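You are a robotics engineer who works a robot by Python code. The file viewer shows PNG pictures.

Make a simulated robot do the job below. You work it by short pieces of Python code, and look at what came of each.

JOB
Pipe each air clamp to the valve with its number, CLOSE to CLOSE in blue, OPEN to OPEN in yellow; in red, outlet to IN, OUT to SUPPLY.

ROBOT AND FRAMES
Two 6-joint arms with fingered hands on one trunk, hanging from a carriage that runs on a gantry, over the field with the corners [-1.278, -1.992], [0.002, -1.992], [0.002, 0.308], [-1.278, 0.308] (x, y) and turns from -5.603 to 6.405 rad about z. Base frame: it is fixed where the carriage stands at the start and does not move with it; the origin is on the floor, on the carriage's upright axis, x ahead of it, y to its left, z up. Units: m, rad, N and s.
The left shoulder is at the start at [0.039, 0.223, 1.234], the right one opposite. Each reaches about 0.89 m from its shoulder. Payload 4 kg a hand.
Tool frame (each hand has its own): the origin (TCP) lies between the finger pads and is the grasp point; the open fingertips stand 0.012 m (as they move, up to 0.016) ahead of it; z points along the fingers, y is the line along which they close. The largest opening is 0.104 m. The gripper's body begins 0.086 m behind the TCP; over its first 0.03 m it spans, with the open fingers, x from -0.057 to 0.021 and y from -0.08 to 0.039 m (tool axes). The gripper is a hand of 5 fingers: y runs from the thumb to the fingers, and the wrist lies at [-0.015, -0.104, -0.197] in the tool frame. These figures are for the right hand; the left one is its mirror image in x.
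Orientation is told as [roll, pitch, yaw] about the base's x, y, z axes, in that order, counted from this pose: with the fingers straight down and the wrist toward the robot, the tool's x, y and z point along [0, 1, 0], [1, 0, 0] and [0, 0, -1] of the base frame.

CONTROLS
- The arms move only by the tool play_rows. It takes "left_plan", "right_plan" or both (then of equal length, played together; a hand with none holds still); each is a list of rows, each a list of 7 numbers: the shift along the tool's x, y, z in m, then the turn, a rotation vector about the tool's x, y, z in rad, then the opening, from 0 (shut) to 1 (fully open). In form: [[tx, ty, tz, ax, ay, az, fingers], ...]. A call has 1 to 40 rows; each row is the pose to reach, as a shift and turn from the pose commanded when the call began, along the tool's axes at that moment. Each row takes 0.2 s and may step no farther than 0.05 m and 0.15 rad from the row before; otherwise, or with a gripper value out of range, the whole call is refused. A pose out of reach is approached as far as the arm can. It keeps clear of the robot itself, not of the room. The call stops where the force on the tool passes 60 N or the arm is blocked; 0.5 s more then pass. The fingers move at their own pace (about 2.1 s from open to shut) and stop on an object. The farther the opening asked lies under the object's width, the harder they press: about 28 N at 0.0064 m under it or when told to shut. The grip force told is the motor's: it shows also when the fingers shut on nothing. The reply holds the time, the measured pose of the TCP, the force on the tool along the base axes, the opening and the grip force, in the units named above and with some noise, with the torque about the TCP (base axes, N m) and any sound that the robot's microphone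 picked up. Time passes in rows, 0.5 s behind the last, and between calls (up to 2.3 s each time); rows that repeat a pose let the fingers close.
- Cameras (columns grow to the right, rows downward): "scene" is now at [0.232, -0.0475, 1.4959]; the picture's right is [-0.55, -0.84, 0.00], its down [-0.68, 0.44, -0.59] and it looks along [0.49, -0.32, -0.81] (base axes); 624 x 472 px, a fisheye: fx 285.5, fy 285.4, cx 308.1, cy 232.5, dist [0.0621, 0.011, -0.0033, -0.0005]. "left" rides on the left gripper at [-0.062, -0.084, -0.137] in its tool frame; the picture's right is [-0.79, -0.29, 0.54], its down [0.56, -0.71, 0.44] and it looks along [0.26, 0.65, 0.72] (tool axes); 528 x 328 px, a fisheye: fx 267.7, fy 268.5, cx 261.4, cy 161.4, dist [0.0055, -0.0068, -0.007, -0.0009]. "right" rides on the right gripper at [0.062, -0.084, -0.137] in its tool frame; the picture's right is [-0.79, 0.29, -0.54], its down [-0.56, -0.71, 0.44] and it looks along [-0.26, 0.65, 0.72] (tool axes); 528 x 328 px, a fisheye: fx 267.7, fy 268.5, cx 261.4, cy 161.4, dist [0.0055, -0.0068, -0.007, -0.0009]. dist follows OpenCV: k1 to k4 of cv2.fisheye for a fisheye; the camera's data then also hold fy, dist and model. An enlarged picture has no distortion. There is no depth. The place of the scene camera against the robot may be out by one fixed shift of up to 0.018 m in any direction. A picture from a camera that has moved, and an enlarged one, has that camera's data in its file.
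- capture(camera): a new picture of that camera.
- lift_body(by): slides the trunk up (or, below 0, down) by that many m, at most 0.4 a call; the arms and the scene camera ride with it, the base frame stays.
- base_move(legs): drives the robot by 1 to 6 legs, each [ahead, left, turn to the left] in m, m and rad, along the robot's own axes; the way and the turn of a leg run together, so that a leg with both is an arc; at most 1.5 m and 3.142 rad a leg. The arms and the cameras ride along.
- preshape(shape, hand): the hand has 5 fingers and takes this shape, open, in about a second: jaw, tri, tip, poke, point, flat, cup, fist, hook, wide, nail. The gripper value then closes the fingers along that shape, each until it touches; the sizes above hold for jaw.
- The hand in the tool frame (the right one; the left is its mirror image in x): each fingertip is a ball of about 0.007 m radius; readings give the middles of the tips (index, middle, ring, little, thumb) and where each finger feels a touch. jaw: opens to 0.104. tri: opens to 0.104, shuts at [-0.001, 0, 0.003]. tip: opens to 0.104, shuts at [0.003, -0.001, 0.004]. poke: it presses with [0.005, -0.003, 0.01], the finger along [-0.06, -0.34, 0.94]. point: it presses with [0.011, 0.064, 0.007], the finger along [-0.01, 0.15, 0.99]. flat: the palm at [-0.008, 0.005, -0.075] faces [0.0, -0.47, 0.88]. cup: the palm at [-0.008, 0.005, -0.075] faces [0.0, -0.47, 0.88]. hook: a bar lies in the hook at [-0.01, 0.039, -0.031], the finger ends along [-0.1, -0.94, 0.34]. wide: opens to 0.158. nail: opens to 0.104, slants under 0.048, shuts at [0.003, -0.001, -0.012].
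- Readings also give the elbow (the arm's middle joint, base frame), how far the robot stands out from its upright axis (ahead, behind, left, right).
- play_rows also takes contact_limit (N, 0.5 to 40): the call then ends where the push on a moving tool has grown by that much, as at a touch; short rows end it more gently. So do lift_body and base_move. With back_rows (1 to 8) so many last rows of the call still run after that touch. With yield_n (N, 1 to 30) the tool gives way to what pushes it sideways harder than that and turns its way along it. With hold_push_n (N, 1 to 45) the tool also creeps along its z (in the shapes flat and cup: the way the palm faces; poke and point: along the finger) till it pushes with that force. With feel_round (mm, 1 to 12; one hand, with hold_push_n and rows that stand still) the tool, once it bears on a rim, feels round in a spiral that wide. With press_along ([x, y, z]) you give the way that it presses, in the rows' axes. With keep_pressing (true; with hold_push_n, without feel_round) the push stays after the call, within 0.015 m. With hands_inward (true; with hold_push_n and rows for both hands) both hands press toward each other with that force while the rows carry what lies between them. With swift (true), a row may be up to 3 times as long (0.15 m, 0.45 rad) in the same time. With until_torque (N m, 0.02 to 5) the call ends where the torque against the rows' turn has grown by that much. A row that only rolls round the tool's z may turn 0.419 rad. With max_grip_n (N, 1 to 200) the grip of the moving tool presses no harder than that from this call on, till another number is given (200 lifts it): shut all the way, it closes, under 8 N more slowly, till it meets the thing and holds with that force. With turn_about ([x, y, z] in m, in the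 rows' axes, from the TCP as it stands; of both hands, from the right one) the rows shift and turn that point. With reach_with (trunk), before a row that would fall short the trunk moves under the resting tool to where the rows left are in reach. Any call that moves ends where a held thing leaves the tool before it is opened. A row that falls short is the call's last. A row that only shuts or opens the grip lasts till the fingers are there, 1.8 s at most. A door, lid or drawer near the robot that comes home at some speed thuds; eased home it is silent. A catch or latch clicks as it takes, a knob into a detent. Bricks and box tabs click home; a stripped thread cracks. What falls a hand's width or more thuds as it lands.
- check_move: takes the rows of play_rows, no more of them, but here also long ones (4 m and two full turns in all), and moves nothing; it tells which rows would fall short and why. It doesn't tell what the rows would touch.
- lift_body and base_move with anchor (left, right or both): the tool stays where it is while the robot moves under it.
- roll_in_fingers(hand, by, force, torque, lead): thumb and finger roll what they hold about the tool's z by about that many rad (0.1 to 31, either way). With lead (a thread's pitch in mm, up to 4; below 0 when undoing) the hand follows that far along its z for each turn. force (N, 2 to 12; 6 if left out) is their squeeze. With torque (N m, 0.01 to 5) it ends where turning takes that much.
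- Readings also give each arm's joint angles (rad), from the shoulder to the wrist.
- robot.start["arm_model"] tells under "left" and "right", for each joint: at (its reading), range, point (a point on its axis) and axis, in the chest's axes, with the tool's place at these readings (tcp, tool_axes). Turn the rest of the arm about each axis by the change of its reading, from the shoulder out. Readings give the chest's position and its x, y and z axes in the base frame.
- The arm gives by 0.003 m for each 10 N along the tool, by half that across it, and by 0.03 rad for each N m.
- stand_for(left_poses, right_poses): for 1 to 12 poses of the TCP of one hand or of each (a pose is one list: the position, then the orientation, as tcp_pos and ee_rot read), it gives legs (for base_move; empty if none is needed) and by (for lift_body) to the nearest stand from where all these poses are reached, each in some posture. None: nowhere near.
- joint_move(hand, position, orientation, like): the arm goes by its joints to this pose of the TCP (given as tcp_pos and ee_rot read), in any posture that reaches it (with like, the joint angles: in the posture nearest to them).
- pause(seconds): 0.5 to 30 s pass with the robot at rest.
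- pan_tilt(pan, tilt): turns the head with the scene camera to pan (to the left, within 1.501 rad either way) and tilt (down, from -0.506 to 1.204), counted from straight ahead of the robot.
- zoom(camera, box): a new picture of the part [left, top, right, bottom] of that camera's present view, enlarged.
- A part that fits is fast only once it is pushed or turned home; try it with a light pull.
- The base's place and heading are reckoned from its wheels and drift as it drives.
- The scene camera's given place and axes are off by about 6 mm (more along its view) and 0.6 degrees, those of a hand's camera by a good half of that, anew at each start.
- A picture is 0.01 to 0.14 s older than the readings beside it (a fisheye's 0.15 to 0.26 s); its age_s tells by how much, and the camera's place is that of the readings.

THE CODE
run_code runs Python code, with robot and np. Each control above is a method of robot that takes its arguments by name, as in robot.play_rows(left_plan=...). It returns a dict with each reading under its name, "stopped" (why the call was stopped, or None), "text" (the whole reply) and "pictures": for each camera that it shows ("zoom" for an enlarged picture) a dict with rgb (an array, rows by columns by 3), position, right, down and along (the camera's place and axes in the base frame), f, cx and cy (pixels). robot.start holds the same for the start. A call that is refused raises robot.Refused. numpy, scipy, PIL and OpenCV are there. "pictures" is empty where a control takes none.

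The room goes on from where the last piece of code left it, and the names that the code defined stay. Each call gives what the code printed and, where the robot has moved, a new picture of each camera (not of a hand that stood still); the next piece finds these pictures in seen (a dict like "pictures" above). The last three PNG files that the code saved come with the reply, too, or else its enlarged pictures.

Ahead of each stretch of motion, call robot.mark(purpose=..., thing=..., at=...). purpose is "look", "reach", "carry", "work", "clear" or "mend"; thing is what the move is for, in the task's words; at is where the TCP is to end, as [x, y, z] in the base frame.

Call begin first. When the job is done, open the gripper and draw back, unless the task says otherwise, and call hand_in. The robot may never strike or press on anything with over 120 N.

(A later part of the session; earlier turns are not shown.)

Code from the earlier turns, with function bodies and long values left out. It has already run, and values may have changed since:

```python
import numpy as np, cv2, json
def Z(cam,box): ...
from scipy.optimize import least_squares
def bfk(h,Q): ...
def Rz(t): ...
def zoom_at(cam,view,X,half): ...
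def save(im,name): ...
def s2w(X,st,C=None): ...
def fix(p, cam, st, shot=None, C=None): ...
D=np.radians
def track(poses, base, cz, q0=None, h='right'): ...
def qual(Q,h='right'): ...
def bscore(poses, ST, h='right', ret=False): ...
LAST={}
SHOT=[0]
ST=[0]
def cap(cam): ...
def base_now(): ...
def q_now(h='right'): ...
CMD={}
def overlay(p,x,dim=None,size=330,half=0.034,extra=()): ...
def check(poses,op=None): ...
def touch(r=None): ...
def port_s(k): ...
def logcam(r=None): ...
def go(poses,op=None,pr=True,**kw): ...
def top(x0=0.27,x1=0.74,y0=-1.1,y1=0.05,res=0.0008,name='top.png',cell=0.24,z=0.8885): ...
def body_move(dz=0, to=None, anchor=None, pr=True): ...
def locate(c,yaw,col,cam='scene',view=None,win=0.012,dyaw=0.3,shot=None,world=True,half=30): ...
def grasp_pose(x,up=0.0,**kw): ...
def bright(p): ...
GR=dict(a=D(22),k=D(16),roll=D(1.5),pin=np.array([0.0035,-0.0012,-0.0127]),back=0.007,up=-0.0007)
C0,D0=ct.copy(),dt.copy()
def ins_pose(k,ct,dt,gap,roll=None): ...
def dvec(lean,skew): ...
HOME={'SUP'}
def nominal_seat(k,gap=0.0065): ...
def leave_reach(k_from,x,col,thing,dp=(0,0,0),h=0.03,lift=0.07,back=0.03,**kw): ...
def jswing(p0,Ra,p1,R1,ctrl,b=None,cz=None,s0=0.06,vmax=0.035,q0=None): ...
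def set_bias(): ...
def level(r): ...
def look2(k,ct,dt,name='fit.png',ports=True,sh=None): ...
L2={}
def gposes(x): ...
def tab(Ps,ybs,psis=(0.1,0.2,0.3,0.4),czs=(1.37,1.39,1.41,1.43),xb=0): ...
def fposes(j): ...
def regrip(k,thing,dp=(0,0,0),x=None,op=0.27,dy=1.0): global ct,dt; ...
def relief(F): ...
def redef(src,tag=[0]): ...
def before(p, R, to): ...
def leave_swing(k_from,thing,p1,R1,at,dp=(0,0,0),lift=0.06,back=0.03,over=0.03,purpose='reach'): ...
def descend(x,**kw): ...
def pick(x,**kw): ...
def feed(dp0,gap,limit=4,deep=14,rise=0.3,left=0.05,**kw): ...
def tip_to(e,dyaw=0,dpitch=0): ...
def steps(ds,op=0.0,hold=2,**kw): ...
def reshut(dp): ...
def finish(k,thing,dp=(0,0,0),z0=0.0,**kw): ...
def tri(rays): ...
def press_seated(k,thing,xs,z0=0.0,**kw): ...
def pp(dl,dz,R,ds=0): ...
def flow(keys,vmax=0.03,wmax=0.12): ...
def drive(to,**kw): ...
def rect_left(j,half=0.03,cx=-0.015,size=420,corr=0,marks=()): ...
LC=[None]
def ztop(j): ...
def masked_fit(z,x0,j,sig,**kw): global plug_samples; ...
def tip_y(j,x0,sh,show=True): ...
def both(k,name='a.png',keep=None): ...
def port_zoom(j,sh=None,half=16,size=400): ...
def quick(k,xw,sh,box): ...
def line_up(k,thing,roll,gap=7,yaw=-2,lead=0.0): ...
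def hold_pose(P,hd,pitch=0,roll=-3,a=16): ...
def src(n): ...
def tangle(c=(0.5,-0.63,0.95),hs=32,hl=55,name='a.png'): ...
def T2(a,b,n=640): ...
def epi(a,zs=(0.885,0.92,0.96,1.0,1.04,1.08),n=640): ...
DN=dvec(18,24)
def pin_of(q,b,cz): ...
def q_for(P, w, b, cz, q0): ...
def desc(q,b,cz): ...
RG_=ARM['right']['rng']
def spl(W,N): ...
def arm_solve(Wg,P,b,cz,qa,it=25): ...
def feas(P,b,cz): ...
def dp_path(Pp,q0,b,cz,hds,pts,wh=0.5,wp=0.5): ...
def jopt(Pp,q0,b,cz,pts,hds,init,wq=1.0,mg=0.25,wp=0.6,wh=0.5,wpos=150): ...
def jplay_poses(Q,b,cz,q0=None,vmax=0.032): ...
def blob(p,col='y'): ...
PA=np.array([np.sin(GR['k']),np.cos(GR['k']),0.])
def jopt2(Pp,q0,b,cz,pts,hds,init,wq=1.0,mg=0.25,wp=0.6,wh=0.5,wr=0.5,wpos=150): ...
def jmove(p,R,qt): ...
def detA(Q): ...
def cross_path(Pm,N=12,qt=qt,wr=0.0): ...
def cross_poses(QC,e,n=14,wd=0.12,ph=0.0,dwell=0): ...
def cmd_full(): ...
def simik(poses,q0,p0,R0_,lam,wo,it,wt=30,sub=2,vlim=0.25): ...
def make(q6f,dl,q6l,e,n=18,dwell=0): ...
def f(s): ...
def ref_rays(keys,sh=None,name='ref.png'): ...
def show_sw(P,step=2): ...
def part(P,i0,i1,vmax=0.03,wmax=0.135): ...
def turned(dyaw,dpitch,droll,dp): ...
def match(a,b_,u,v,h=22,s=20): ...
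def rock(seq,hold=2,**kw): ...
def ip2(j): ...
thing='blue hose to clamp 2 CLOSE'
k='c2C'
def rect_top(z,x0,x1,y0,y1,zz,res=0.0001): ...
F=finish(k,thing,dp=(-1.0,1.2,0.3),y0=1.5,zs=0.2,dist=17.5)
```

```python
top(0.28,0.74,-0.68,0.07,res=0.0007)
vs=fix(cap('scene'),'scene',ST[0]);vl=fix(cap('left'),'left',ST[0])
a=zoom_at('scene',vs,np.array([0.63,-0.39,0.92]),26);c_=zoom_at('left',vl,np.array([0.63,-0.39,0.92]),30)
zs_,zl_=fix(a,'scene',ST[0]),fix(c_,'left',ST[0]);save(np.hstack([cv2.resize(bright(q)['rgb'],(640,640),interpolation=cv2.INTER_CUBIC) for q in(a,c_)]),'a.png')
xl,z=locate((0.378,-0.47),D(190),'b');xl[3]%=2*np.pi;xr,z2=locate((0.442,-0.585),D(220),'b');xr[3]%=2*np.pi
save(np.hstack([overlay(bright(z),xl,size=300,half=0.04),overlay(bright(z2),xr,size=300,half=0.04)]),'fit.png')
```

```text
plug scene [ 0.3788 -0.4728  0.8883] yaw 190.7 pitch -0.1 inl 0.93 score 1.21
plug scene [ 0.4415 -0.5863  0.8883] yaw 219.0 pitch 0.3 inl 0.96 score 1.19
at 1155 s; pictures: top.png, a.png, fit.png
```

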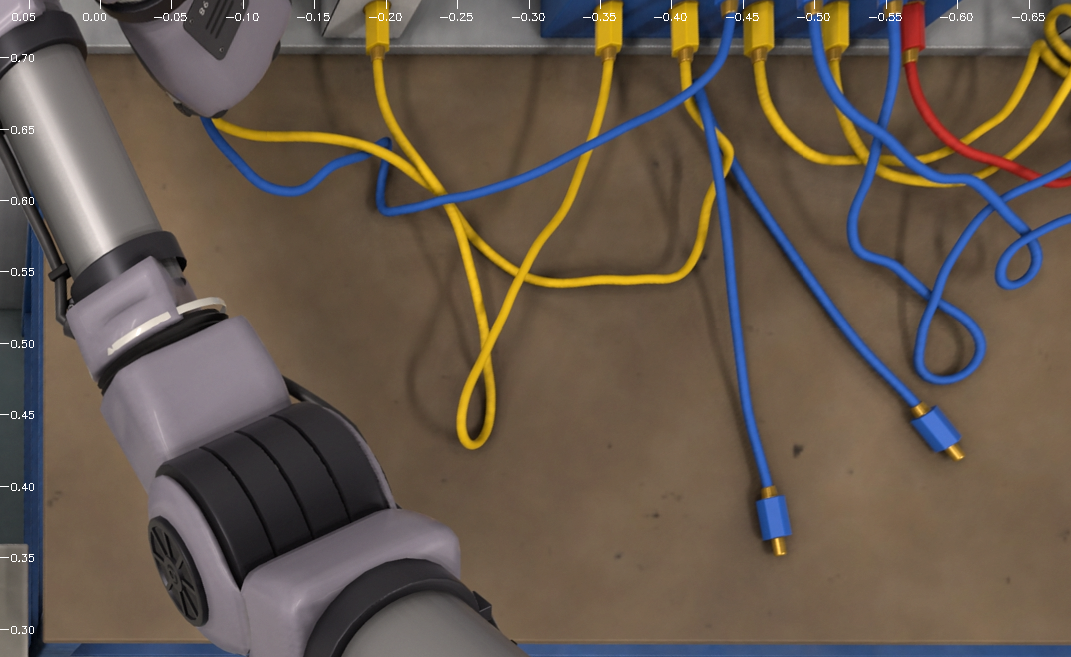

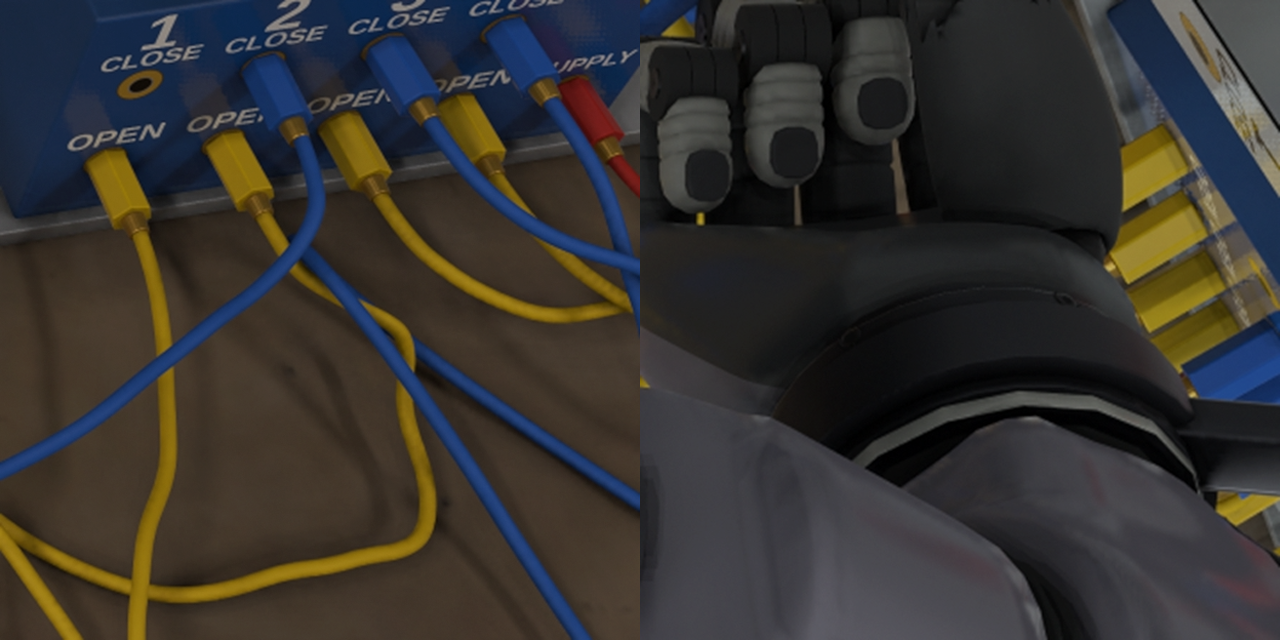

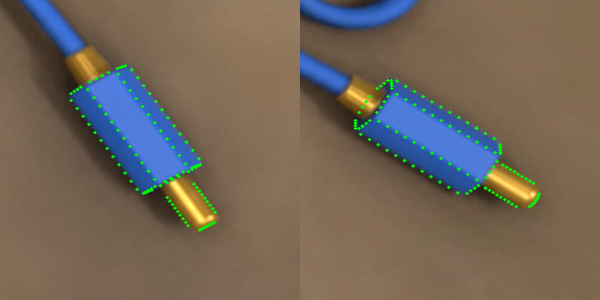

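```python
ys=np.arange(-0.42,0.001,0.06);print(ys);czs=(1.43,1.47,1.51,1.55);ps=(0.39,0.5,0.6,0.7,0.8,0.95)
for hd in(220,235,250):
    print('R',hd);tab([gposes(np.r_[0.445,-0.58,0.8883,D(hd),0,0])],ys,psis=ps,czs=czs)
print('v1C');tab(ip2('v1C'),ys,psis=ps,czs=czs)
b,cz=base_now();print('L pick here',bscore(gposes(xl),[(*b,cz)]))
```

```text
[-0.42 -0.36 -0.3  -0.24 -0.18 -0.12 -0.06  0.  ]
R 220
0.39  2 3 5 6 6 5 . . |  3 4 5 6 6 . . . |  5 5 6 6 . . . . |  7 7 5 . . . . .
0.50  5 7 9 9 9 8 . . |  6 7 8 9 9 3 . . |  7 8 8 9 4 . . . |  8 9 9 . . . . .
0.60  9 9 9 9 9 8 . . |  9 9 9 9 9 4 . . |  9 9 9 9 6 . . . |  9 9 9 5 . . . .
0.70  9 9 6 4 3 6 . . |  9 9 9 9 9 4 . . |  9 9 9 9 6 . . . |  9 9 9 6 . . . .
0.80  8 3 . . . 2 . . |  9 8 6 5 5 3 . . |  9 9 9 9 6 . . . |  9 9 9 6 . . . .
0.95  . . . . . . . . |  4 1 0 0 1 . . . |  8 6 5 5 3 . . . |  9 9 9 4 . . . .
R 235
0.39  . 0 1 2 3 3 . . |  0 1 2 3 3 2 . . |  2 3 3 4 0 . . . |  5 5 4 . . . . .
0.50  1 3 5 6 6 6 2 . |  2 3 5 6 6 5 . . |  4 4 5 6 6 . . . |  6 6 6 1 . . . .
0.60  5 7 9 9 9 9 3 . |  5 7 8 9 9 6 . . |  6 7 8 9 7 . . . |  7 8 8 5 . . . .
0.70  9 9 9 6 5 6 3 . |  8 9 9 9 9 7 . . |  8 9 9 9 8 . . . |  9 9 9 7 . . . .
0.80  9 6 1 . . 1 1 . |  9 9 8 6 6 6 . . |  9 9 9 9 8 . . . |  9 9 9 7 . . . .
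0.95  1 . . . . . . . |  7 3 1 0 1 4 . . |  9 7 6 5 6 . . . |  9 9 9 7 . . . .
R 250
0.39  . . . . 0 1 2 . |  . . . 0 1 2 . . |  1 1 1 2 3 . . . |  4 3 4 . . . . .
0.50  . . 1 3 4 5 5 . |  . 0 2 3 4 5 . . |  1 2 3 4 5 . . . |  4 4 4 4 . . . .
0.60  1 3 5 7 8 8 7 . |  1 3 5 6 7 7 . . |  3 4 5 6 7 . . . |  4 5 6 7 . . . .
0.70  5 7 9 8 5 5 7 . |  5 7 8 9 9 9 . . |  5 7 8 9 9 1 . . |  6 7 8 9 . . . .
0.80  9 9 4 . . 0 4 . |  8 9 9 7 6 6 . . |  8 9 9 9 9 1 . . |  8 9 9 9 . . . .
0.95  4 . . . . . 1 . |  9 5 2 0 1 2 . . |  9 9 7 5 6 . . . |  9 9 9 9 . . . .
v1C
0.39  . . . 2 1 1 2 3 |  . . . . 4 4 4 5 |  . . . . . . . . |  . . . . . . . .
0.50  . . 1 0 0 0 1 2 |  . . . 3 2 2 3 4 |  . . . . 5 5 6 5 |  . . . . . . . .
0.60  . 0 . . . . 1 2 |  . . 2 1 1 2 3 4 |  . . . 4 4 4 5 7 |  . . . . 1 4 3 .
0.70  0 . . . . 0 0 . |  . 1 1 0 1 2 2 1 |  . . 3 3 3 4 4 4 |  . . . 4 4 4 5 5
0.80  . . . . . . . . |  1 0 0 0 0 . . . |  . 2 2 2 1 1 0 . |  . . 2 2 2 2 2 2
0.95  . . . . . . . . |  0 . . . . . . . |  . . . . . . . . |  . 0 . . . . . .
L pick here [0.4684]
at 1155 s; pictures: none, as the robot has not moved
```

```python
thing='blue hose to clamp 1 CLOSE';b,cz=base_now()
p0=CMD['p']+relief(F)*[0.5,1,1];Rn=CMD['R'].copy();q=p0+[0,0,0.0015];G,RG=grasp_pose(xl);p1=G+[0,0,0.03]
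P=jswing(q,Rn,p1,RG,[q+[-0.006,0,0.07],q+[-0.08,0,0.07],p1+[0,0,0.11]],s0=0.12);show_sw(P,3)
if qual(track(P,b,cz,q_now()))[0]>0.08 and detA(track(P,b,cz,q_now())).max()<-7:x1=leave_reach('c2C',xl,'b',thing,dp=relief(F)*[0.5,1,1],lift=0.07)
```

```text
34 (np.float64(0.32), 0.21) det max -10.3
   [ 0.67  -0.052  0.984] hd 2 pitch 7 roll -7 det -46 [ 0.59 -0.08  1.02 -0.54 -1.67  2.47]
   [ 0.647 -0.066  1.017] hd 12 pitch 16 roll -15 det -42 [ 0.37 -0.03  1.5  -0.39 -1.64  2.24]
   [ 0.627 -0.088  1.026] hd 35 pitch 17 roll -14 det -34 [ 0.23  0.1   1.74 -0.16 -1.61  1.87]
   [ 0.606 -0.112  1.03 ] hd 58 pitch 14 roll -10 det -28 [ 0.14  0.24  1.87  0.05 -1.57  1.54]
   [ 0.586 -0.138  1.031] hd 80 pitch 7 roll -8 det -23 [ 0.06  0.4   1.94  0.25 -1.54  1.23]
   [ 0.564 -0.167  1.03 ] hd 101 pitch 0 roll -9 det -19 [-0.01  0.56  1.99  0.44 -1.51  0.92]
   [ 0.541 -0.2    1.027] hd 123 pitch -5 roll -13 det -16 [-0.08  0.72  2.01  0.64 -1.48  0.6 ]
   [ 0.514 -0.239  1.021] hd 145 pitch -6 roll -20 det -14 [-0.15  0.89  2.    0.86 -1.44  0.26]
   [ 0.484 -0.287  1.012] hd 167 pitch -1 roll -25 det -11 [-0.24  1.05  1.95  1.1  -1.41 -0.12]
   [ 0.447 -0.353  0.995] hd -173 pitch 9 roll -22 det -10 [-0.36  1.22  1.81  1.4  -1.36 -0.61]
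   [ 0.402 -0.44   0.959] hd -163 pitch 10 roll -8 det -12 [-0.49  1.28  1.46  1.8  -1.29 -1.23]
   [ 0.386 -0.471  0.915] hd -169 pitch 0 roll 2 det -16 [-0.46  1.18  1.15  2.03 -1.26 -1.6 ]
rows 34 qual (np.float64(0.32), 0.21)
[[0.672, -0.05, 0.971], [0.643, -0.068, 1.009], [0.613, -0.099, 1.017], [0.584, -0.136, 1.018], [0.554, -0.179, 1.016], [0.521, -0.229, 1.011], [0.483, -0.292, 1.0], [0.429, -0.388, 0.974], [0.386, -0.471, 0.91]]
t 1163.1  F [0.8, 0.3, -0.6] []
   camera pose - aim mm [ 1.3  0.9 -0.9] [ 3.1 -3.3  1.7]
plug right [ 0.3784 -0.4737  0.8882] yaw 190.4 pitch -0.5 inl 0.79 score 1.26
   vs scene mm [-0.4 -0.9 -0.1] deg -0.4
at 1163 s; pictures: scene, right, fit.png
```

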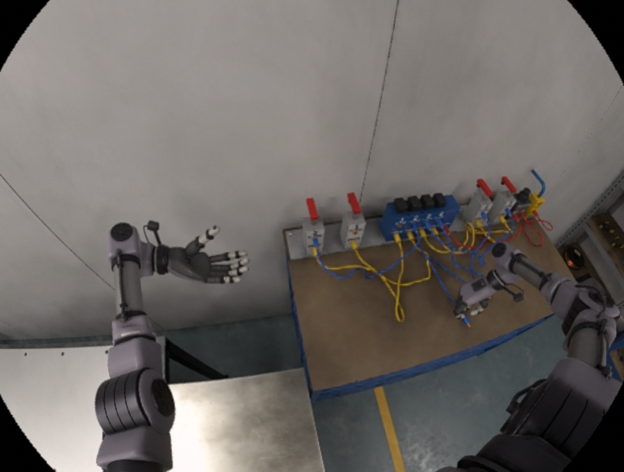

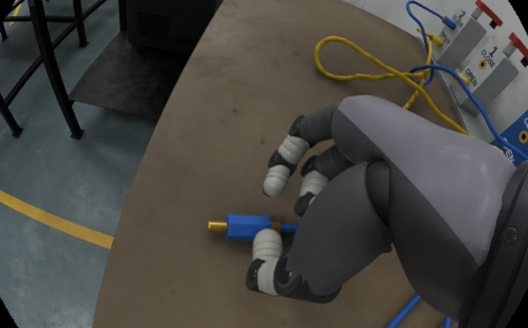

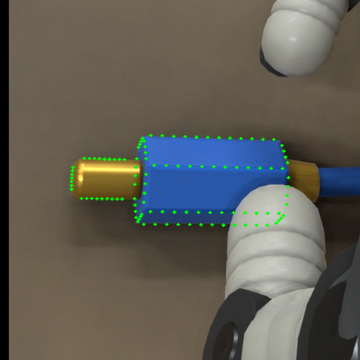

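```python
print(np.round(q_now(),2),detA(q_now()));r=pick(x1)
```

```text
[-0.47  1.18  1.14  2.04 -1.25 -1.61] [-16.3991]
t 1164.7  tcp [0.3866, -0.4723, 0.8746] aim [ 0.3854 -0.4724  0.872 ] mean F [-2.04, 1.97, 8.53] T [0.18, -0.04, 0.09]
   tips [[0.0062, 0.0164, -0.0127], [-0.0089, -0.0035, -0.0474], [0.0015, -0.0204, -0.0128]] touch [[0.0039, 0.0208, -0.006], None, None, None, None]
landed True
t 1166.6  tcp [0.3857, -0.474, 0.8721] F [-1.5, 0.3, 7.8] [-0.83, -0.15, 7.13] w 0.0126 grip 28.1 []
   tips [[0.0067, 0.0092, -0.0149], [-0.0097, -0.0031, -0.0565], [0.0005, -0.0116, -0.0153]] touch [[0.006, 0.007, -0.0136], None, None, None, [0.0001, -0.0081, -0.0128]]
at 1167 s; pictures: scene, right, r.png
```

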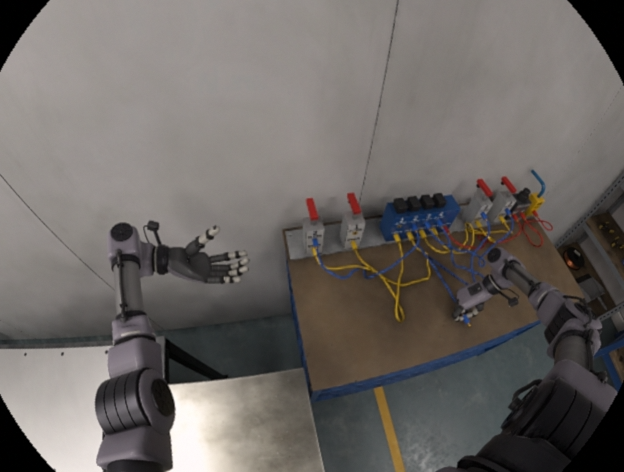

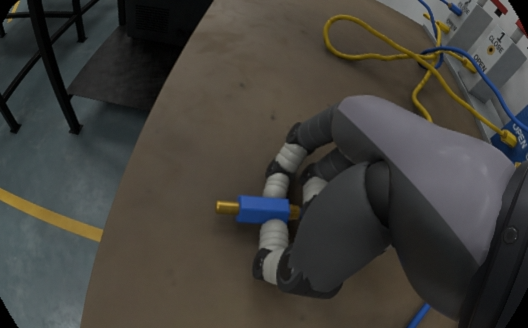

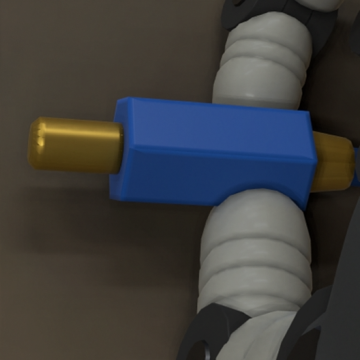

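```python
k='c1C';LC[0]=None;dt=dvec(15,24);ct=np.array([0.0035,-0.0013,-0.0127])+dt*0.007
robot.mark(purpose='carry',thing=thing,at=ins_pose(k,ct,dt,-0.007)[0].tolist())
body_move(dz=1.46-base_now()[1],pr=False);b,cz=base_now();qn=q_now()
def jopt3(Pp,q0,q1,b,cz,pts,hds,wp=0.5,wh=0.25,wr=0.3,dmax=-10,mg=0.25):
    N=len(Pp);Rb=Rz(b[2]);Pc=(np.array(Pp)-[b[0],b[1],cz])@Rb
    def res(v):
        Q=np.vstack([v.reshape(N-1,6),q1]);p,R,_,_=bfk('right',Q);P=p+R@GR['pin'];d=(R@DN)@Rb.T;A=np.vstack([q0,Q]);pt=np.arcsin(np.clip(d[:,2],-1,1));hd=np.arctan2(d[:,1],d[:,0])
        return np.concatenate([(P-Pc).ravel()*100,np.diff(A,axis=0).ravel(),np.diff(A,2,axis=0).ravel()*3,np.maximum(0,mg-(Q-RG_[:,0])).ravel()*10,np.maximum(0,mg-(RG_[:,1]-Q)).ravel()*10,np.maximum(0,detA(Q)-dmax)*0.5,(np.radians(pts)-pt)*wp,((np.radians(hds)-hd+np.pi)%(2*np.pi)-np.pi)*wh,(R@PA)[:,2]*wr])
    f=least_squares(res,(q0+(q1-q0)*np.linspace(0,1,N+1)[1:-1,None]).ravel(),max_nfev=100);return np.vstack([f.x.reshape(N-1,6),q1]),f.cost
pre,Rp=ins_pose(k,ct,dt,0.034);q1=track([(pre,Rp)],b,cz)[0];Pn=pin_of(qn,b,cz)[0];N=20
PP=spl([Pn,(0.39,-0.46,1.02),(0.43,-0.39,1.07),(0.50,-0.26,1.06),(0.575,-0.195,1.015),pin_of(q1,b,cz)[0]],N)
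QQ,c=jopt3(PP,qn,q1,b,cz,np.interp(np.arange(N),[0,4,14,19],[3,15,15,0]),np.interp(np.arange(N),[0,6,11,19],[190,180,140,0]));print(c)
PS=jplay_poses(QQ,b,cz,vmax=0.03);show_sw(PS,3)
```

```text
1.08872462644487
34 (np.float64(0.24), 0.18) det max -12.9
   [ 0.385 -0.474  0.925] hd -169 pitch 2 roll 1 det -18 [-0.31  1.07  1.04  1.86 -1.37 -1.59]
   [ 0.389 -0.465  1.005] hd -168 pitch 19 roll -4 det -16 [-0.34  1.21  1.27  1.78 -1.56 -1.21]
   [ 0.421 -0.41   1.062] hd -177 pitch 26 roll -16 det -13 [-0.25  1.24  1.55  1.64 -1.68 -0.71]
   [ 0.456 -0.34   1.076] hd 163 pitch 19 roll -29 det -13 [-0.14  1.15  1.75  1.42 -1.7  -0.18]
   [ 0.481 -0.292  1.07 ] hd 143 pitch 9 roll -34 det -14 [-0.08  1.02  1.85  1.18 -1.7   0.24]
   [ 0.503 -0.256  1.059] hd 122 pitch 3 roll -32 det -16 [-0.04  0.88  1.89  0.95 -1.71  0.6 ]
   [ 0.526 -0.23   1.046] hd 101 pitch -1 roll -28 det -18 [-0.01  0.74  1.9   0.73 -1.72  0.92]
   [ 0.548 -0.21   1.032] hd 80 pitch -1 roll -25 det -21 [ 0.04  0.59  1.86  0.51 -1.73  1.22]
   [ 0.572 -0.196  1.017] hd 58 pitch -1 roll -22 det -26 [ 0.1   0.46  1.78  0.3  -1.75  1.51]
   [ 0.596 -0.188  1.002] hd 37 pitch -1 roll -19 det -33 [ 0.19  0.33  1.63  0.09 -1.76  1.8 ]
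   [ 0.623 -0.184  0.986] hd 15 pitch -2 roll -15 det -40 [ 0.32  0.23  1.4  -0.11 -1.76  2.11]
   [ 0.644 -0.182  0.974] hd 1 pitch -1 roll -9 det -43 [ 0.45  0.16  1.15 -0.26 -1.73  2.35]
at 1168 s; pictures: scene, right, left
```

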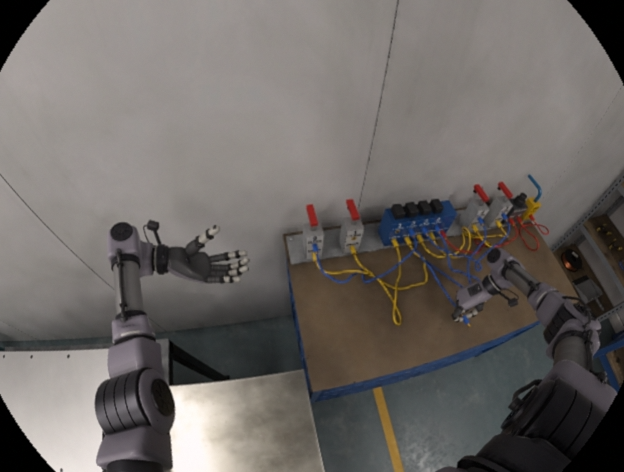

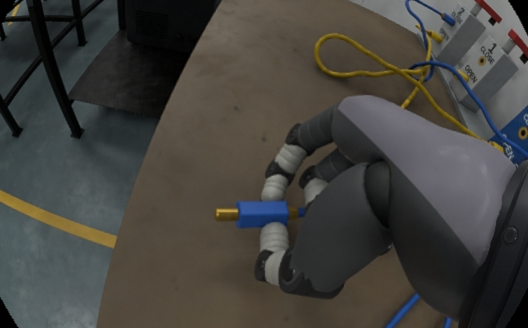

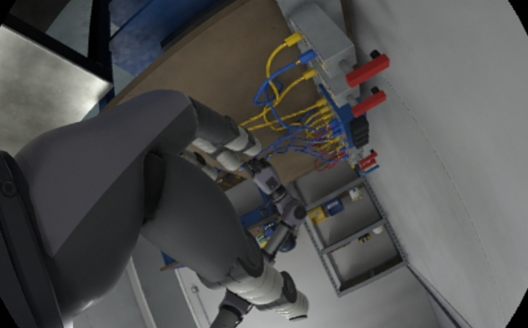

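```python
r=go(part(PS,0,11),0.0,max_grip_n=200)
vs=fix(cap('scene'),'scene',ST[0]);vl=fix(cap('left'),'left',ST[0])
a=zoom_at('scene',vs,np.array([0.56,-0.44,0.92]),45);c_=zoom_at('left',vl,np.array([0.58,-0.42,0.95]),50)
zs_,zl_=fix(a,'scene',ST[0]),fix(c_,'left',ST[0]);save(np.hstack([cv2.resize(bright(q)['rgb'],(640,640),interpolation=cv2.INTER_CUBIC) for q in(a,c_)]),'a.png')
```

```text
t 1171.0 stop None | tcp [ 0.4586 -0.3271  1.0644] F [0.6, 0.3, -0.6] w 0.0084 g 12.8 q [-0.15  1.14  1.81  1.36 -1.66 -0.01] cz 1.4592
    right_touch: [[0.005, 0.0063, -0.0124], -, -, -, [0.001, -0.008, -0.0115]]
at 1171 s; pictures: scene, right, a.png
```

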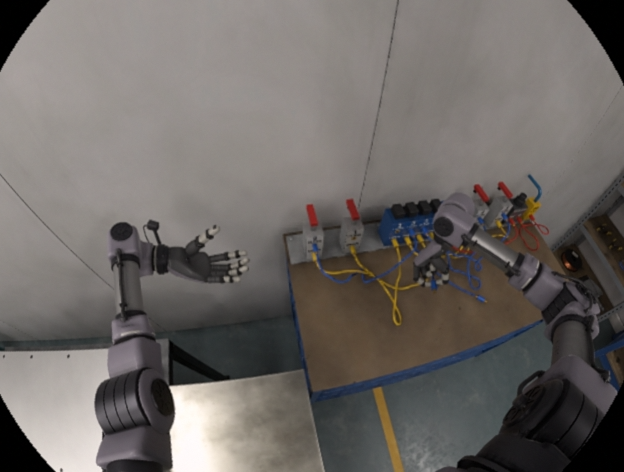

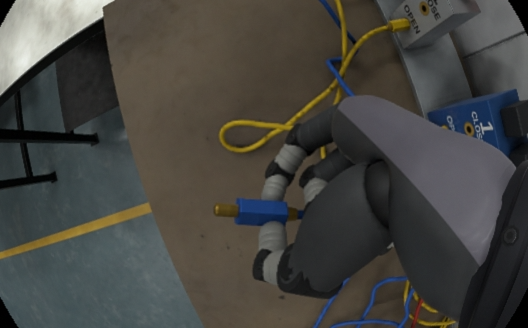

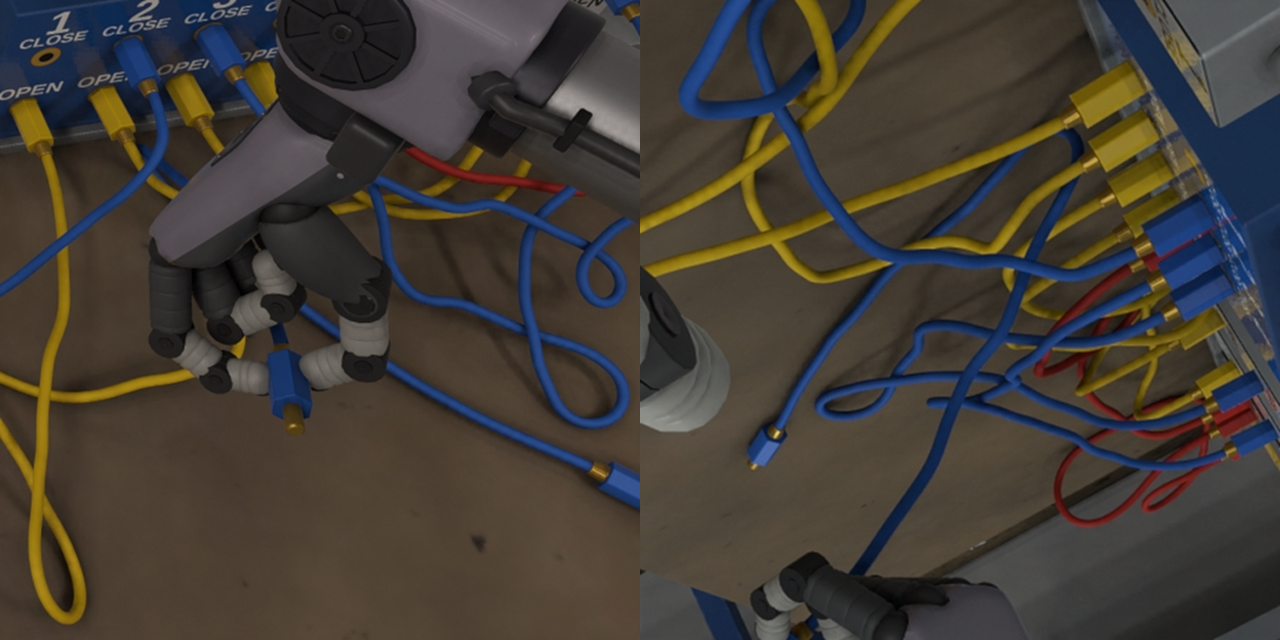

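```python
r=go(part(PS,11,len(PS)),0.0);logcam()
ct,dt=look2(k,ct,dt);set_bias()
top(0.28,0.74,-0.72,-0.1,res=0.0007)
```

```text
t 1176.4 stop None | tcp [ 0.6445 -0.1789  0.9608] F [-0.6, -0.2, -0.6] w 0.008 g 12.4 q [ 0.43  0.17  1.17 -0.26 -1.74  2.35] cz 1.4592
    right_touch: [[0.0052, 0.007, -0.0126], -, -, -, [-0.0001, -0.0078, -0.0128]]
pnp ['c1C'] shift mm [-1.6 -0.4 -0. ] rms 0.08
held [  7.9  -5.  -11.5] lean 15.7 skew 25.1 low by -0.7 | tip rel port [-35.7   2.    1.2] reading [-34.7   3.1   0.2] yaw,pitch [1.5 1.7] | scores right 0.61 left 0.76 ring 0.14 [0. 4.] dl -2.8 dx 1.5
   aim minus true, mm [ 1.3 -0.3 -1.1]
at 1181 s; pictures: scene, right, fit.png, top.png
```

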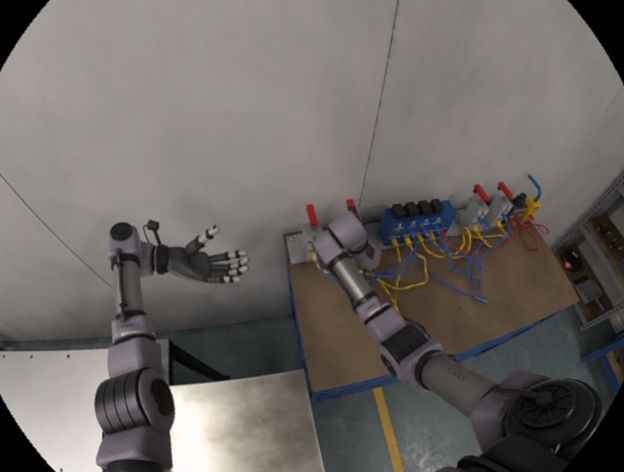

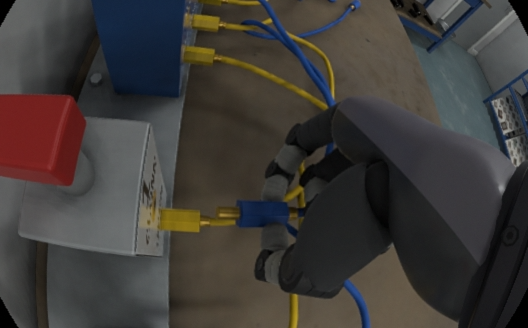

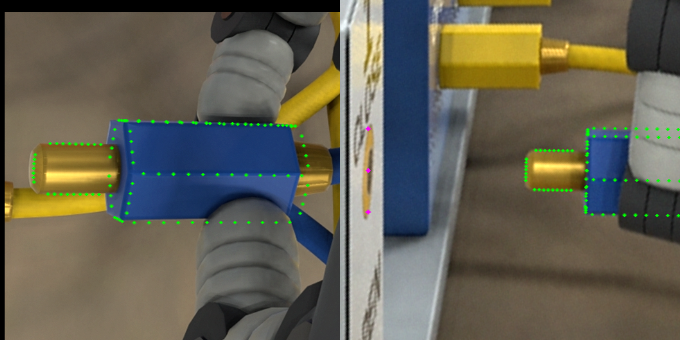

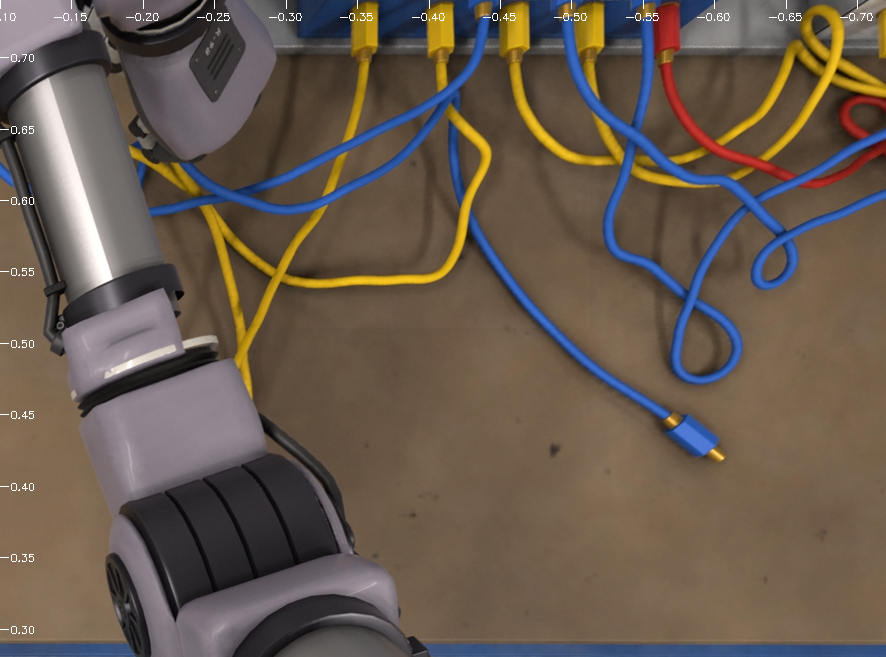

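```python
e,info=line_up(k,thing,L2['x'][5],yaw=-3);print(LAST['right_ft_force'],np.round(q_now(),2),check([(CMD['p']+[0.02,0,0.003],CMD['R'])],0.0).split('\n')[0])
sh=SHOT[0];X,yw=port_s(k);zt=fix(Z('right',[120,120,280,280]),'right',ST[0],sh)
im=rect_top(zt,X[0]-0.01,X[0]+0.02,X[1]-0.035,X[1]+0.035,1.02);im[:,350]=(255,0,255);print(zt['position'],X);save(im,'a.png')
```

```text
t 1184.4 grip 12.9 quick: tip [-6.4 -2.4 -1.2] yaw,pitch [-3.9  2. ] scores [ 0.67  0.84  0.   -1.2 ]
[0.4, -0.6, 0.0] [ 0.56  0.17  0.97 -0.25 -1.68  2.43] every row is in reach
[ 0.7235 -0.1609  1.1214] [ 0.7117 -0.1819  0.9752]
at 1186 s; pictures: scene, right, fit.png, a.png
```

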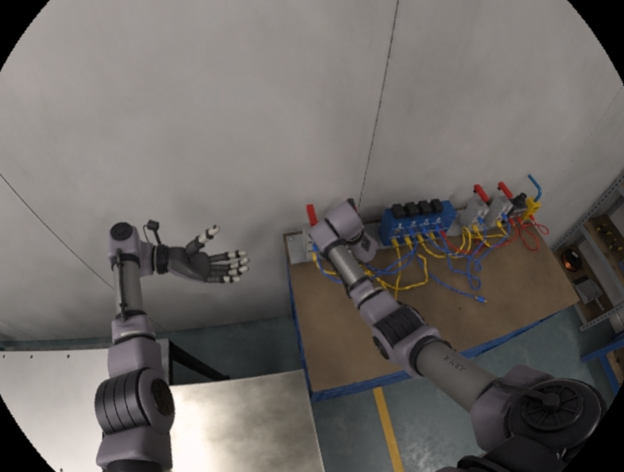

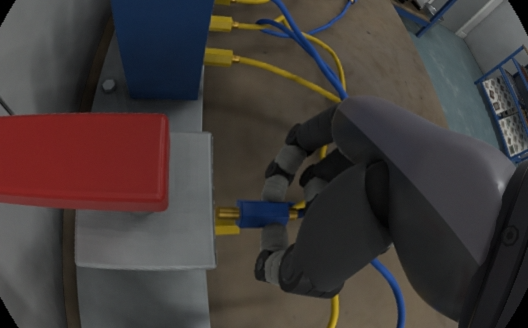

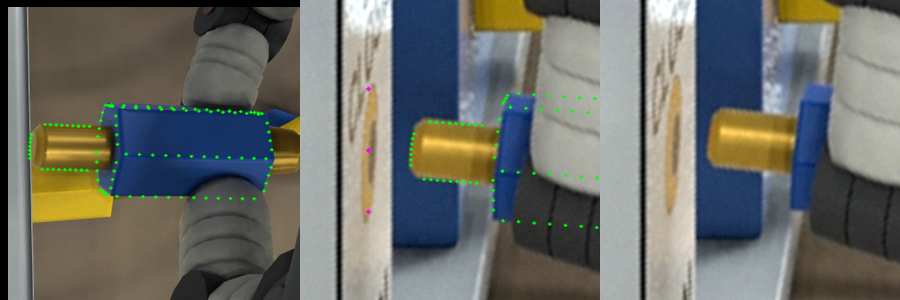

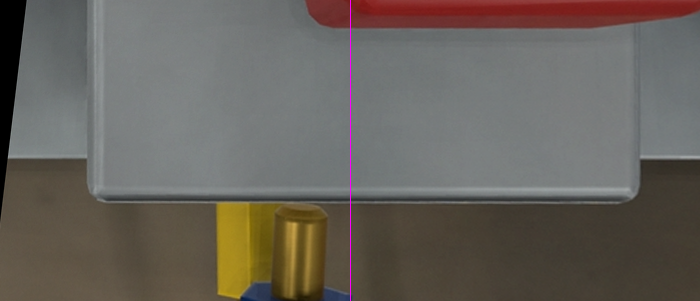

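```python
r=feed((0,0.4,-0.3),6.4,limit=8,deep=11.0);both(k)
```

```text
feed t 1188.0  of 9 F [-5.9, -1.4, -1.3] grip 28.0 tip [ 8.  -0.8 -1.4] []
at 1188 s; pictures: scene, right, a.png
```

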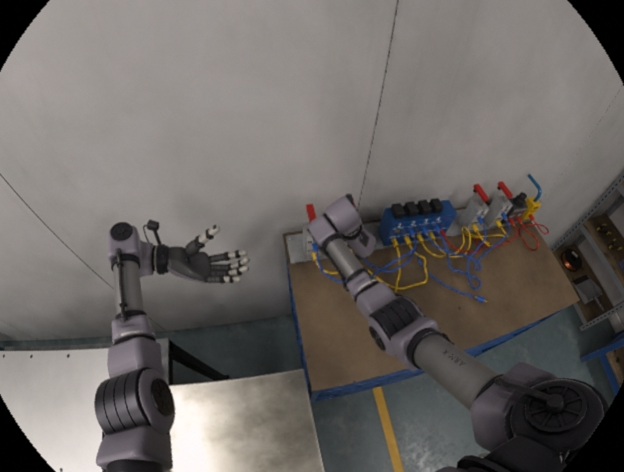

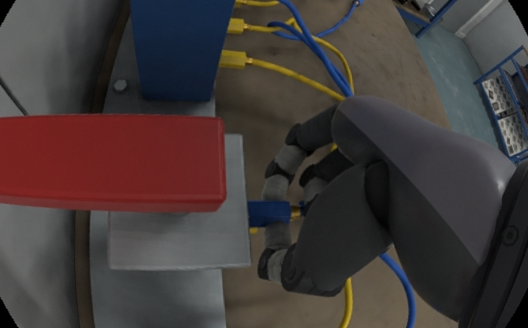

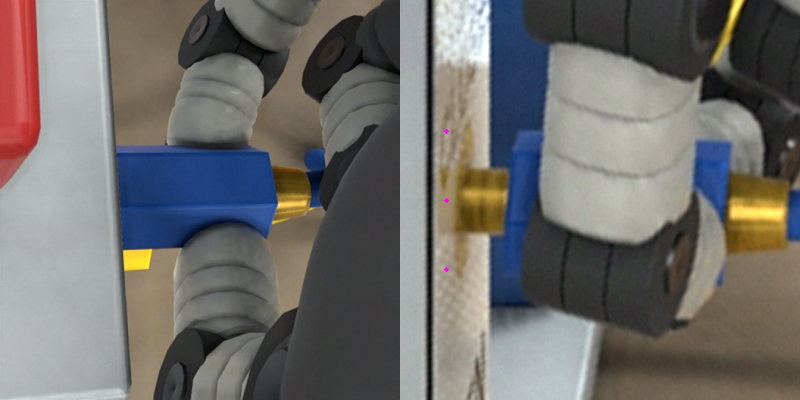

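```python
r=regrip(k,thing,(-3.0,-0.7,-0.7),x=nominal_seat(k,0.0080)+[0,0,-0.001,0,0,0],op=0.26);both(k);touch()
```

```text
t 1190.8  F [0.4, -0.3, 0.8] None tip [ 5.8 -0.5 -3.3] []
   tips [[0.008, 0.0179, -0.0124], [-0.0093, -0.0045, -0.0477], [0.001, -0.0187, -0.0137]] touch None
at 1191 s; pictures: scene, right, a.png
```

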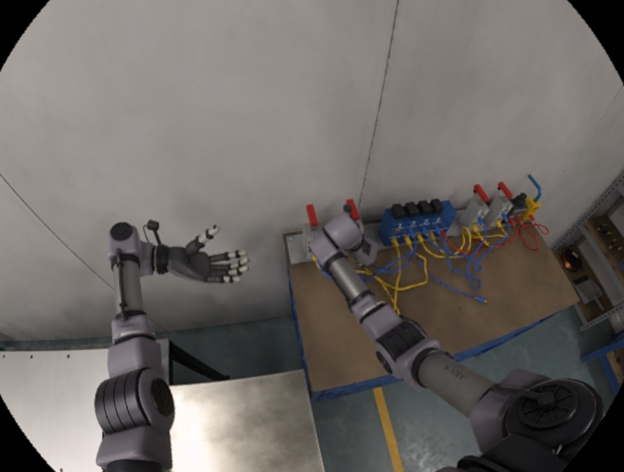

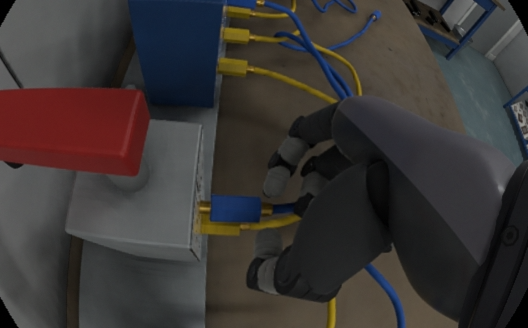

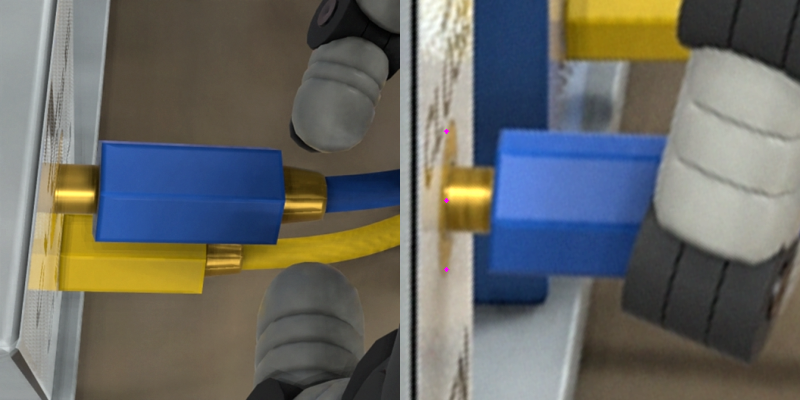

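```python
F=finish(k,thing,dp=(-1.0,-0.8,-0.5),y0=1.2,zs=0.2,dist=17.5);print(k in HOME)
```

```text
shut t 1192.9 F [-1.6, -0.6, -1.0] w 0.0016 grip 12.1
   tips [[0.006, 0.0057, -0.0121], [-0.0105, -0.0033, -0.0548], [0.0, -0.0101, -0.0127]] touch [[0.0067, 0.0008, -0.013], None, None, None, [0.0037, -0.0056, -0.0132]]
level -0.7000000000000001
push t 1195.2  from [ 4.  -0.8 -1.5] F [-15.04  -2.61  -1.82] grip 28.6 tip [14.4  0.6 -2.8] ['heard: snap']
glide [-12.3  -2.3  -3.7] t 1196.4 F [ 3.13 -1.66 -1.56] grip 28.0 tip [13.2 -1.  -1.8]  
True
at 1196 s; pictures: scene, right, a.png
```

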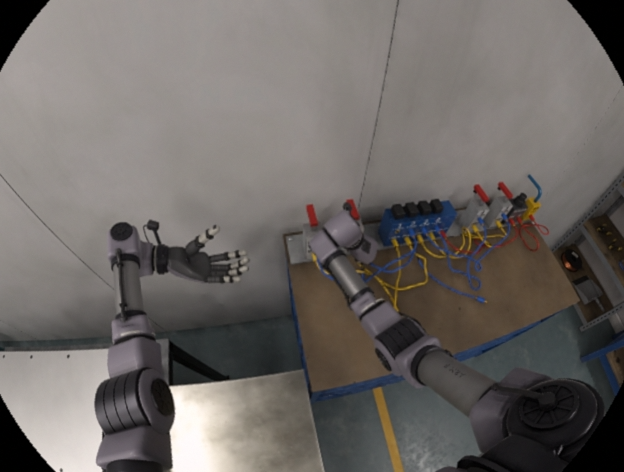

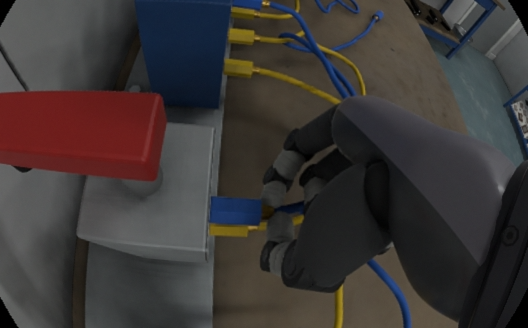

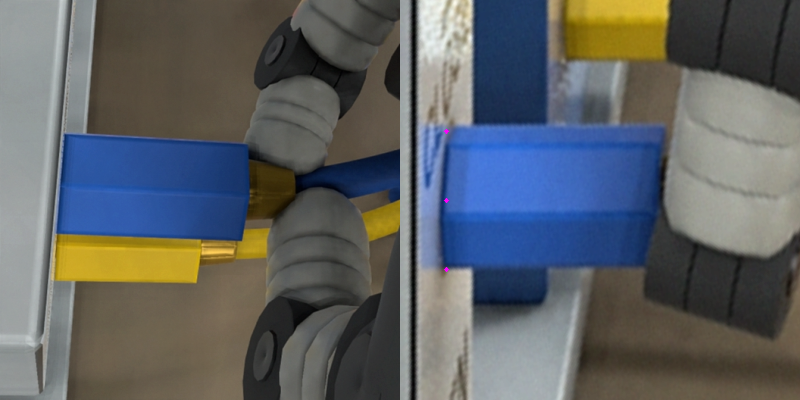

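```python
x,z=locate((0.436,-0.585),D(230),'b');x[3]%=2*np.pi;save(overlay(bright(z),x,size=400,half=0.07),'fit.png')
top(0.36,0.74,-0.70,-0.28,res=0.0005)
for st_ in[(0,-0.2,0.55,1.50),(0,-0.2,0.6,1.51),(0,-0.16,0.55,1.48),(0,-0.16,0.6,1.49),(0,-0.14,0.55,1.47),(0,-0.14,0.5,1.46),(0,-0.17,0.5,1.46),(0,-0.14,0.6,1.46),(0,-0.2,0.65,1.52)]:
    Ps=ip2('v1C');m=min(bscore(P_,[st_])[0] for P_ in Ps);T=track([ins_pose('v1C',C0,dvec(3,24),-0.012)],np.array(st_[:3]),st_[3]);Tg=track(gposes(x),np.array(st_[:3]),st_[3])
    print(st_,'v1C %.2f'%m,'elbow at lean 3',None if T is None else np.round(T[0,2],2),'pick',None if Tg is None else (np.round(Tg[-1],2),np.round(detA(Tg),0)))
```

```text
plug scene [ 0.4356 -0.5844  0.8883] yaw 233.2 pitch 0.1 inl 0.92 score 1.21
(0, -0.2, 0.55, 1.5) v1C 0.21 elbow at lean 3 0.55 pick (array([-0.07,  0.75,  0.98,  1.27, -1.57, -1.97]), array([-25., -24.]))
(0, -0.2, 0.6, 1.51) v1C 0.22 elbow at lean 3 0.61 pick (array([-0.12,  0.77,  0.94,  1.32, -1.52, -2.  ]), array([-24., -23.]))
(0, -0.16, 0.55, 1.48) v1C 0.14 elbow at lean 3 0.76 pick (array([-0.11,  0.83,  0.96,  1.35, -1.58, -2.03]), array([-22., -22.]))
(0, -0.16, 0.6, 1.49) v1C 0.15 elbow at lean 3 0.8 pick (array([-0.15,  0.84,  0.9 ,  1.4 , -1.53, -2.07]), array([-21., -20.]))
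(0, -0.14, 0.55, 1.47) v1C 0.12 elbow at lean 3 0.83 pick (array([-0.12,  0.87,  0.93,  1.38, -1.59, -2.07]), array([-21., -20.]))
(0, -0.14, 0.5, 1.46) v1C 0.11 elbow at lean 3 0.78 pick (array([-0.06,  0.85,  0.97,  1.32, -1.64, -2.04]), array([-21., -21.]))
(0, -0.17, 0.5, 1.46) v1C 0.11 elbow at lean 3 0.74 pick (array([-0.1 ,  0.83,  1.09,  1.33, -1.63, -1.93]), array([-23., -24.]))
(0, -0.14, 0.6, 1.46) v1C 0.06 elbow at lean 3 0.96 pick (array([-0.27,  0.95,  1.01,  1.54, -1.51, -2.04]), array([-19., -20.]))
(0, -0.2, 0.65, 1.52) v1C 0.23 elbow at lean 3 0.66 pick (array([-0.15,  0.78,  0.88,  1.38, -1.47, -2.05]), array([-23., -21.]))
at 1196 s; pictures: fit.png, top.png
```

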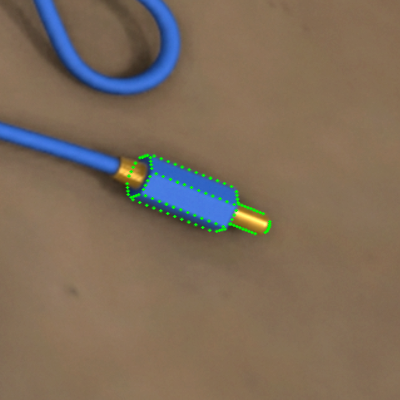

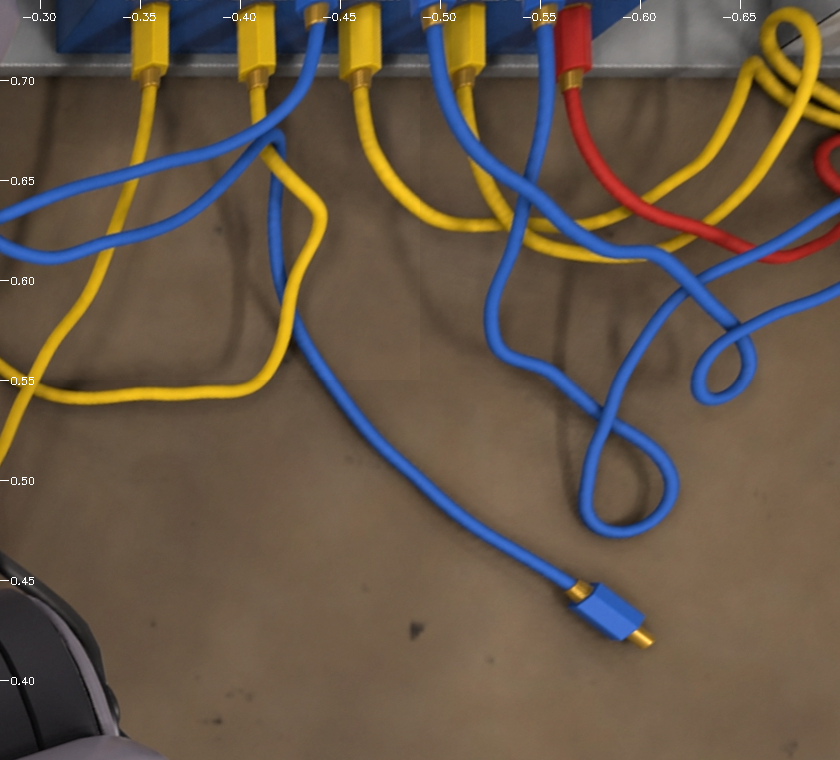

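```python
thing='blue hose to valve 1 CLOSE';b,cz=base_now();TO=(0,-0.2,0.58);xw=s2w(x[:3],ST[0])
G,RG=grasp_pose(x);p1,R1=before(G+[0,0,0.035],RG,TO);print(p1)
p0=CMD['p']+relief(F)*[0.5,1,1];Rn=CMD['R'].copy();q=p0+[0,0,0.0015]
P=jswing(q,Rn,p1,R1,[q+[-0.006,0,0.07],q+[-0.08,0,0.07],p1+[0,0,0.10]],s0=0.12);show_sw(P,3)
```

```text
[ 0.3558 -0.4278  0.9071]
35 (np.float64(0.41), 0.21) det max -13.2
   [ 0.672 -0.183  0.984] hd 3 pitch 7 roll -6 det -44 [ 0.45  0.16  1.14 -0.35 -1.6   2.37]
   [ 0.648 -0.191  1.016] hd 20 pitch 11 roll -7 det -38 [ 0.25  0.23  1.52 -0.22 -1.59  2.11]
   [ 0.627 -0.203  1.025] hd 42 pitch 5 roll -7 det -32 [ 0.15  0.34  1.68 -0.05 -1.57  1.75]
   [ 0.604 -0.217  1.028] hd 63 pitch -1 roll -8 det -27 [ 0.07  0.45  1.77  0.11 -1.56  1.41]
   [ 0.58  -0.232  1.029] hd 85 pitch -7 roll -12 det -23 [ 0.01  0.56  1.83  0.27 -1.55  1.08]
   [ 0.554 -0.25   1.027] hd 107 pitch -11 roll -17 det -20 [-0.05  0.67  1.87  0.43 -1.53  0.74]
   [ 0.526 -0.269  1.022] hd 130 pitch -11 roll -24 det -18 [-0.12  0.76  1.9   0.6  -1.52  0.41]
   [ 0.496 -0.292  1.016] hd 153 pitch -7 roll -30 det -16 [-0.19  0.86  1.91  0.76 -1.51  0.07]
   [ 0.464 -0.319  1.008] hd 174 pitch -0 roll -32 det -14 [-0.27  0.95  1.91  0.93 -1.49 -0.29]
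   [ 0.43  -0.35   0.996] hd -165 pitch 8 roll -27 det -13 [-0.35  1.04  1.87  1.12 -1.48 -0.68]
   [ 0.391 -0.388  0.976] hd -145 pitch 12 roll -15 det -14 [-0.44  1.11  1.76  1.34 -1.46 -1.14]
   [ 0.357 -0.426  0.929] hd -137 pitch 2 roll 0 det -19 [-0.44  1.07  1.45  1.61 -1.44 -1.7 ]
at 1196 s; pictures: none, as the robot has not moved
```

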